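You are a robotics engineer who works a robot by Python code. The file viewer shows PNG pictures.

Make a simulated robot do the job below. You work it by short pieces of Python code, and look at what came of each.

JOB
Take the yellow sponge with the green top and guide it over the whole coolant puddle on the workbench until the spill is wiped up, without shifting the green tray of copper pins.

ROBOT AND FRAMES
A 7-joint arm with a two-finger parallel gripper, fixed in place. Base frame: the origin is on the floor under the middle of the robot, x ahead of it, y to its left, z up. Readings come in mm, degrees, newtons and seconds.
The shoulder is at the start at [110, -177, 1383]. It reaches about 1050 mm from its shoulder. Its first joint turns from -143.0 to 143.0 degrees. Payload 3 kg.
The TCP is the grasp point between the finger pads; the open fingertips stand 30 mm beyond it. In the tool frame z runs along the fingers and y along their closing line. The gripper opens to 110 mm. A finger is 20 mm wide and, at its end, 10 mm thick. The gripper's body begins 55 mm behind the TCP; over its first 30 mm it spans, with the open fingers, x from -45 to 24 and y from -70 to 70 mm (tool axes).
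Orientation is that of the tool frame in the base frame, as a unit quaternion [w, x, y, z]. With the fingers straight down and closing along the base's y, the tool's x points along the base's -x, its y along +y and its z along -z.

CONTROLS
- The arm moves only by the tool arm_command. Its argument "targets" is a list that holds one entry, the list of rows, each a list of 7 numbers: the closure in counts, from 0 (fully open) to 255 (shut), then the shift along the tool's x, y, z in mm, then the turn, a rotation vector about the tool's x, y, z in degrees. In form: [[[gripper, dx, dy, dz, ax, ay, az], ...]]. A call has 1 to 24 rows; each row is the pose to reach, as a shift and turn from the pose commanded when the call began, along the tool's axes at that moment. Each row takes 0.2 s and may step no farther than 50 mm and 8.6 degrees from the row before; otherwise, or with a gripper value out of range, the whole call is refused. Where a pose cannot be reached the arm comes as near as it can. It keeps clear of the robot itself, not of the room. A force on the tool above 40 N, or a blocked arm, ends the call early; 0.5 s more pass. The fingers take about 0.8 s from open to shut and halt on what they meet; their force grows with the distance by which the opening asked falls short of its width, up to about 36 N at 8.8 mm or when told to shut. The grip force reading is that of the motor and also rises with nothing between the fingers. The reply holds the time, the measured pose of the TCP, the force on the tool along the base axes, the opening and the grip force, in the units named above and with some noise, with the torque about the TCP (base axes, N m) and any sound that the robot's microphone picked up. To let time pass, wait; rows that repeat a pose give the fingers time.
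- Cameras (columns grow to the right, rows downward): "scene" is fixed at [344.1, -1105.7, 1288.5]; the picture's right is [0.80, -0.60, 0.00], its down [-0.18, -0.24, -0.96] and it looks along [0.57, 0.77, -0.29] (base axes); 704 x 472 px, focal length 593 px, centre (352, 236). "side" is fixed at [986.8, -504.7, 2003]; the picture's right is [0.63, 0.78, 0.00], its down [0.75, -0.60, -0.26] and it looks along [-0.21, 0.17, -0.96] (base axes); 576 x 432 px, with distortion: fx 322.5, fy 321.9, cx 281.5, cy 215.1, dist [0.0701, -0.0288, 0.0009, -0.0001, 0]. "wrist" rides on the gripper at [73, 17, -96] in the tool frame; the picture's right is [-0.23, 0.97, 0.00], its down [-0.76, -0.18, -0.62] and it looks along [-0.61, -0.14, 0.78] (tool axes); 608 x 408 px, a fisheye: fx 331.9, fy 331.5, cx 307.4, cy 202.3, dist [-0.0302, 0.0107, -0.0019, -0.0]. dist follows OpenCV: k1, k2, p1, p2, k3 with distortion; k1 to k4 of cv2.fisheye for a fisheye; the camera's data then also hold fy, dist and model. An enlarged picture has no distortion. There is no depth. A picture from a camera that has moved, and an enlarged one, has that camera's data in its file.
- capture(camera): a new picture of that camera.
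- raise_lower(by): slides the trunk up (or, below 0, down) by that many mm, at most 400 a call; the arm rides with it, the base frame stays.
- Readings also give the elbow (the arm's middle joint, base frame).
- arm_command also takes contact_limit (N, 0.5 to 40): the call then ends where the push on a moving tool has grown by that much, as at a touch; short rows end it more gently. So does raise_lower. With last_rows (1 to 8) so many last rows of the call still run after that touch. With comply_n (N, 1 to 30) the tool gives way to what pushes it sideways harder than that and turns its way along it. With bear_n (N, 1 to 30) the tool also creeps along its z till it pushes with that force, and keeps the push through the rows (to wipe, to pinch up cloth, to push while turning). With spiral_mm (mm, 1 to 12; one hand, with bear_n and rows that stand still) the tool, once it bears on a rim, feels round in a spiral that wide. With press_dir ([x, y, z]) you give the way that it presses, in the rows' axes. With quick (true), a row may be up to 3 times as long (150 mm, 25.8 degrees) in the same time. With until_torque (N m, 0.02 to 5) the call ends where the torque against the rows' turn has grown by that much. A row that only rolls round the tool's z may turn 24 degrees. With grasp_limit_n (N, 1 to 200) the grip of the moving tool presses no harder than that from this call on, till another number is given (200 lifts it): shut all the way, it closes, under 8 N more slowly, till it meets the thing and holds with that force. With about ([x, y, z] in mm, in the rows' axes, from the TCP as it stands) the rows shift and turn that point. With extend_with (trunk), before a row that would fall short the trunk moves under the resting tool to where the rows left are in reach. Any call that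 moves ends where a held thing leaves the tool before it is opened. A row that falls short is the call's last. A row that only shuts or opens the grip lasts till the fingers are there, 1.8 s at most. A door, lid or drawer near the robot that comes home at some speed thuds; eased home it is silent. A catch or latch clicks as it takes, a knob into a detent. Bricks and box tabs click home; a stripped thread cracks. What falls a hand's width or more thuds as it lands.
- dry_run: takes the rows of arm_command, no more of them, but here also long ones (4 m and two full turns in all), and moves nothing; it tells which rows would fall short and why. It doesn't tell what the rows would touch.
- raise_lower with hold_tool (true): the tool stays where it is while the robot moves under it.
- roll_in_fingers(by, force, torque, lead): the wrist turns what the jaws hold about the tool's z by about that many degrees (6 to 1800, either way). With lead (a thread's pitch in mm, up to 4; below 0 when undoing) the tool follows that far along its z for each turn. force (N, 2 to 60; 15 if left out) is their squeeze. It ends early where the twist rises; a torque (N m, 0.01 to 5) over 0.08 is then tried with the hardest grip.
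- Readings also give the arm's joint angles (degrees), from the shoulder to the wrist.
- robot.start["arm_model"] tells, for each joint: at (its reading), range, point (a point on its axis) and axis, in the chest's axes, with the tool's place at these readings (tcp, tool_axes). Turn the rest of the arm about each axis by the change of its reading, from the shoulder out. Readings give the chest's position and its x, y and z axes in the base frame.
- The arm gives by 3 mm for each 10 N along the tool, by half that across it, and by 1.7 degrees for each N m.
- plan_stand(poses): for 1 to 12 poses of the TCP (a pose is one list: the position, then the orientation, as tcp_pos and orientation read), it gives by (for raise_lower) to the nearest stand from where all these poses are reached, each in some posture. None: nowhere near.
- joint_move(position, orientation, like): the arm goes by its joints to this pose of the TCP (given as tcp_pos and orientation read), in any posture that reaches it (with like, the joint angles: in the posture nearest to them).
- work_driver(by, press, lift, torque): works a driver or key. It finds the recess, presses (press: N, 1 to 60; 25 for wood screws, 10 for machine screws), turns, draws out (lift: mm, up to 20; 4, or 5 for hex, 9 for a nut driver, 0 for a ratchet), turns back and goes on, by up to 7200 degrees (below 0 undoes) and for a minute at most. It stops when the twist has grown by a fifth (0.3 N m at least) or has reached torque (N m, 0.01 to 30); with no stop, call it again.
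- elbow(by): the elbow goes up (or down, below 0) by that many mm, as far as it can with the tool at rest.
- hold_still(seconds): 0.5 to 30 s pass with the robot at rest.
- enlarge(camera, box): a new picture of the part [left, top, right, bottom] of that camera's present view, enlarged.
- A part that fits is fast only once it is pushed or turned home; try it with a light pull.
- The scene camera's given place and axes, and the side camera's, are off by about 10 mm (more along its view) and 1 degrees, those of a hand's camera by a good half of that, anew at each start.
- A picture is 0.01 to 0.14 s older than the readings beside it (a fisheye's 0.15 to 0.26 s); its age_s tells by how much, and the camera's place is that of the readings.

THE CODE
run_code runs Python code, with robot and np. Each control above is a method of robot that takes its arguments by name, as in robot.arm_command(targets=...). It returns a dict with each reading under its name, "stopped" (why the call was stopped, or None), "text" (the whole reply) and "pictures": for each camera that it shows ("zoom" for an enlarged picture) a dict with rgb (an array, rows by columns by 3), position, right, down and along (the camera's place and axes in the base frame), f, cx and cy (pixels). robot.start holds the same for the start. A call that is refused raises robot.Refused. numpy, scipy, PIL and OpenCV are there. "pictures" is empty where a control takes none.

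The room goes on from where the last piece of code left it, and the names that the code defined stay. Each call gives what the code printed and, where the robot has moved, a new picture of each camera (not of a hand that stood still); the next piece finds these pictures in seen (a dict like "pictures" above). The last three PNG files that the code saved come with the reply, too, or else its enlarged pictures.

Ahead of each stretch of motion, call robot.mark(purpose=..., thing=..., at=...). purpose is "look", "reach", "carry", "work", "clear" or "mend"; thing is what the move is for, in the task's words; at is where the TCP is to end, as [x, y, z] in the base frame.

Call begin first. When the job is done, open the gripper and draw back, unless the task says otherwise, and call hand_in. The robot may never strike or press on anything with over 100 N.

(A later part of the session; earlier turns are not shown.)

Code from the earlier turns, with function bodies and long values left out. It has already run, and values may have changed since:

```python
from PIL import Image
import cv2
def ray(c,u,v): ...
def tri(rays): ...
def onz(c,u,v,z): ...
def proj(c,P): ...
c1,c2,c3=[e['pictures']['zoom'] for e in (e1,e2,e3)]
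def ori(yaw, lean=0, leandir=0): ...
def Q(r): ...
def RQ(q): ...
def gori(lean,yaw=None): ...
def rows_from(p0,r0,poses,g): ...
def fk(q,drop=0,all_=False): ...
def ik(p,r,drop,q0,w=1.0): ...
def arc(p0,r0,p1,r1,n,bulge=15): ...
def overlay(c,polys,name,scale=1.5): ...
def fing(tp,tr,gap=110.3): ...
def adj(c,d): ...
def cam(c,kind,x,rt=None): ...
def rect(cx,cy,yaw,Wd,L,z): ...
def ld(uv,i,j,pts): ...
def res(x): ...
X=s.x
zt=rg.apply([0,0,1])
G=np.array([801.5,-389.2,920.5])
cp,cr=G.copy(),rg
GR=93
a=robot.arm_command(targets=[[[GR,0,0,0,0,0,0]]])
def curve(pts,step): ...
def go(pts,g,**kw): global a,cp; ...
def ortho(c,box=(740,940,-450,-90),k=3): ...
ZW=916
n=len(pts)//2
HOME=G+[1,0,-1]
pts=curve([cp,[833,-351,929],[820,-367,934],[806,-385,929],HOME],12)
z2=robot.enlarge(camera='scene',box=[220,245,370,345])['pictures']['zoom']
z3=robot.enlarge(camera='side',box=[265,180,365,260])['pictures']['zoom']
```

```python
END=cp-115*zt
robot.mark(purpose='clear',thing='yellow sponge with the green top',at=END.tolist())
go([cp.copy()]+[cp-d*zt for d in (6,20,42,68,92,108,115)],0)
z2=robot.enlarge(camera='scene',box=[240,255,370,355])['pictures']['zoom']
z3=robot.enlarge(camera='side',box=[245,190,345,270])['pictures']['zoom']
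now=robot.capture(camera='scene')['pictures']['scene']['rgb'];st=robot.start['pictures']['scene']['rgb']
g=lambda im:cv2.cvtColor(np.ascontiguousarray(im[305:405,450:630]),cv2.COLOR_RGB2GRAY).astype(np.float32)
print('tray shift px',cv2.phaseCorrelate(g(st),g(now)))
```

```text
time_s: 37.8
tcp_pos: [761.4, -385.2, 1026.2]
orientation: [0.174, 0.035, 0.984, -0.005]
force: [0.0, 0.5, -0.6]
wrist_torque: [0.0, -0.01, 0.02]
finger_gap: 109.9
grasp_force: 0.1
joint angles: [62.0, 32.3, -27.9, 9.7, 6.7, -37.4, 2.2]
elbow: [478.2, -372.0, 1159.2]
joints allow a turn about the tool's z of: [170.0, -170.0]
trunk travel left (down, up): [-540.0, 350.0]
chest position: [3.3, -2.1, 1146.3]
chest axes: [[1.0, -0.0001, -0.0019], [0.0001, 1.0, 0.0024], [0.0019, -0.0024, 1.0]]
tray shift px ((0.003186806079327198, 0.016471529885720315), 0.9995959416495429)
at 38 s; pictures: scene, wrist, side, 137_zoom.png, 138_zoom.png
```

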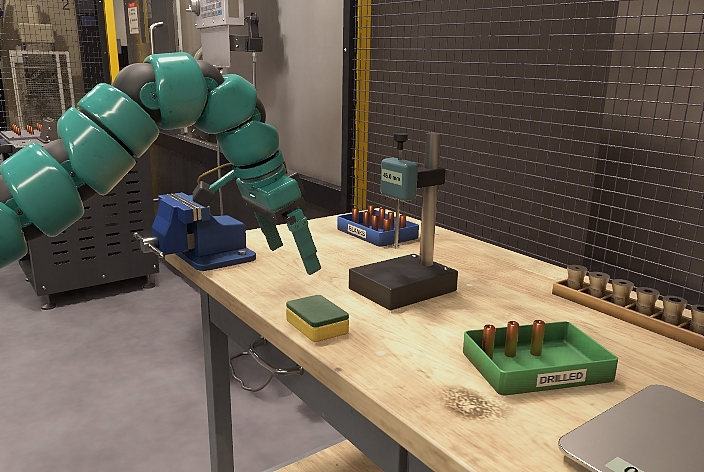

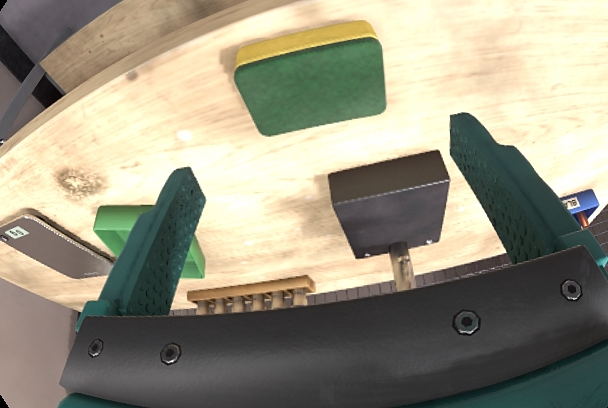

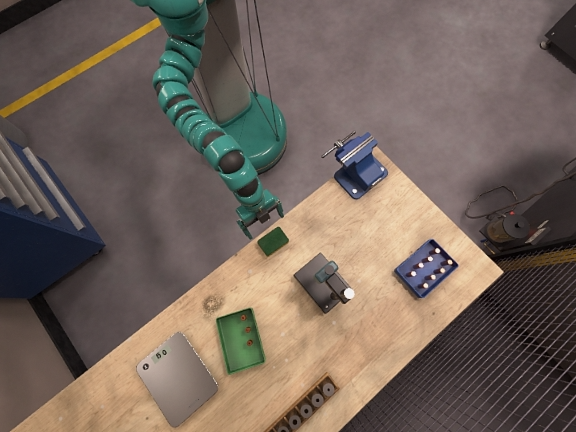

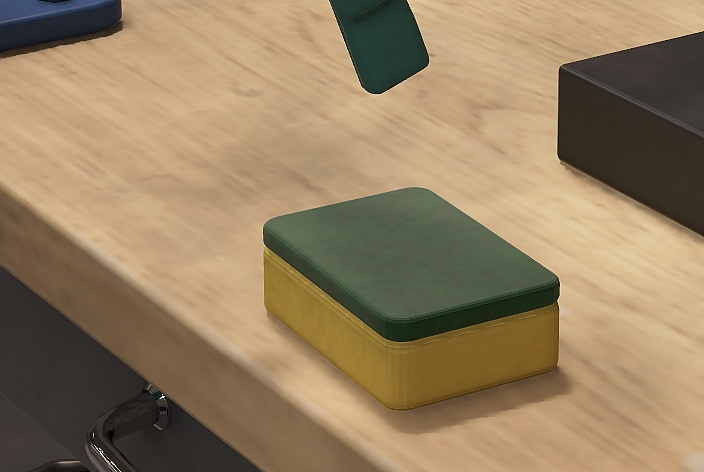

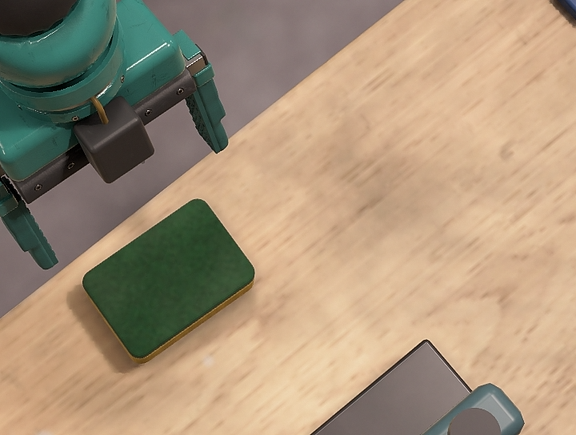

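```python
for n,(u,v) in enumerate(((c2,z3),(c1,z2))):
    A=cv2.GaussianBlur(u['rgb'].astype(np.float32),(0,0),1.5);B=cv2.GaussianBlur(v['rgb'].astype(np.float32),(0,0),1.5)
    r=(B+1)/(A+1);r/=np.median(r,axis=(0,1))
    Image.fromarray(np.uint8(np.clip(128+(r-1)*900,0,255))).save(f'r{n}.png')
B=z3['rgb'].astype(float);Image.fromarray(np.uint8(np.clip((B-np.median(B,axis=(0,1)))*3+150,0,255))).save('r2.png')
```

```text
at 38 s; pictures: r0.png, r1.png, r2.png
```

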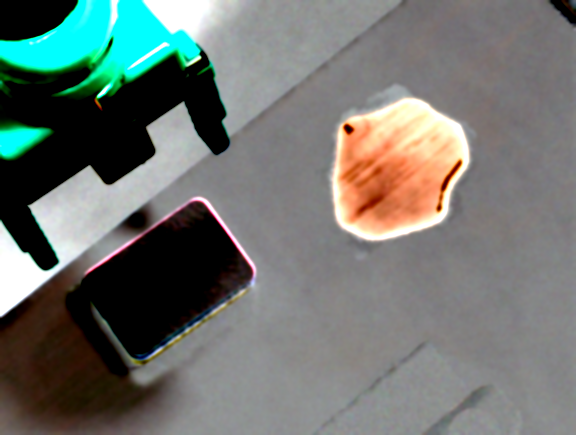

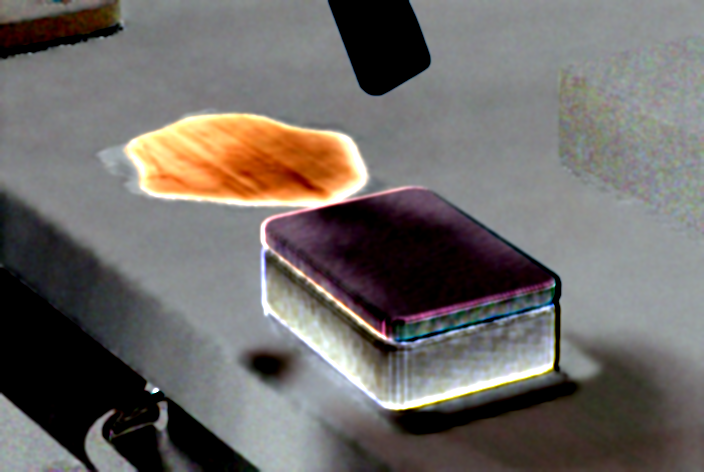

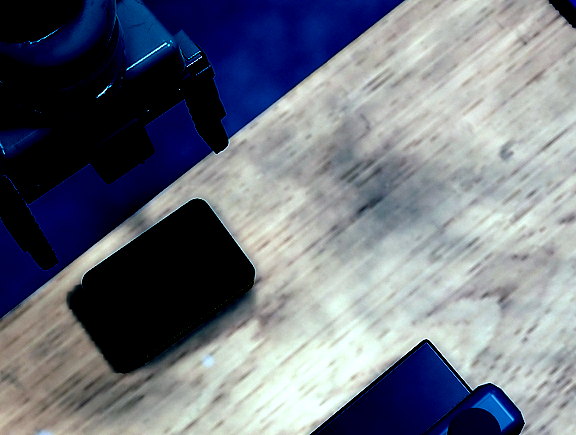

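Request:
hand_in()

```text
Handed in.
```

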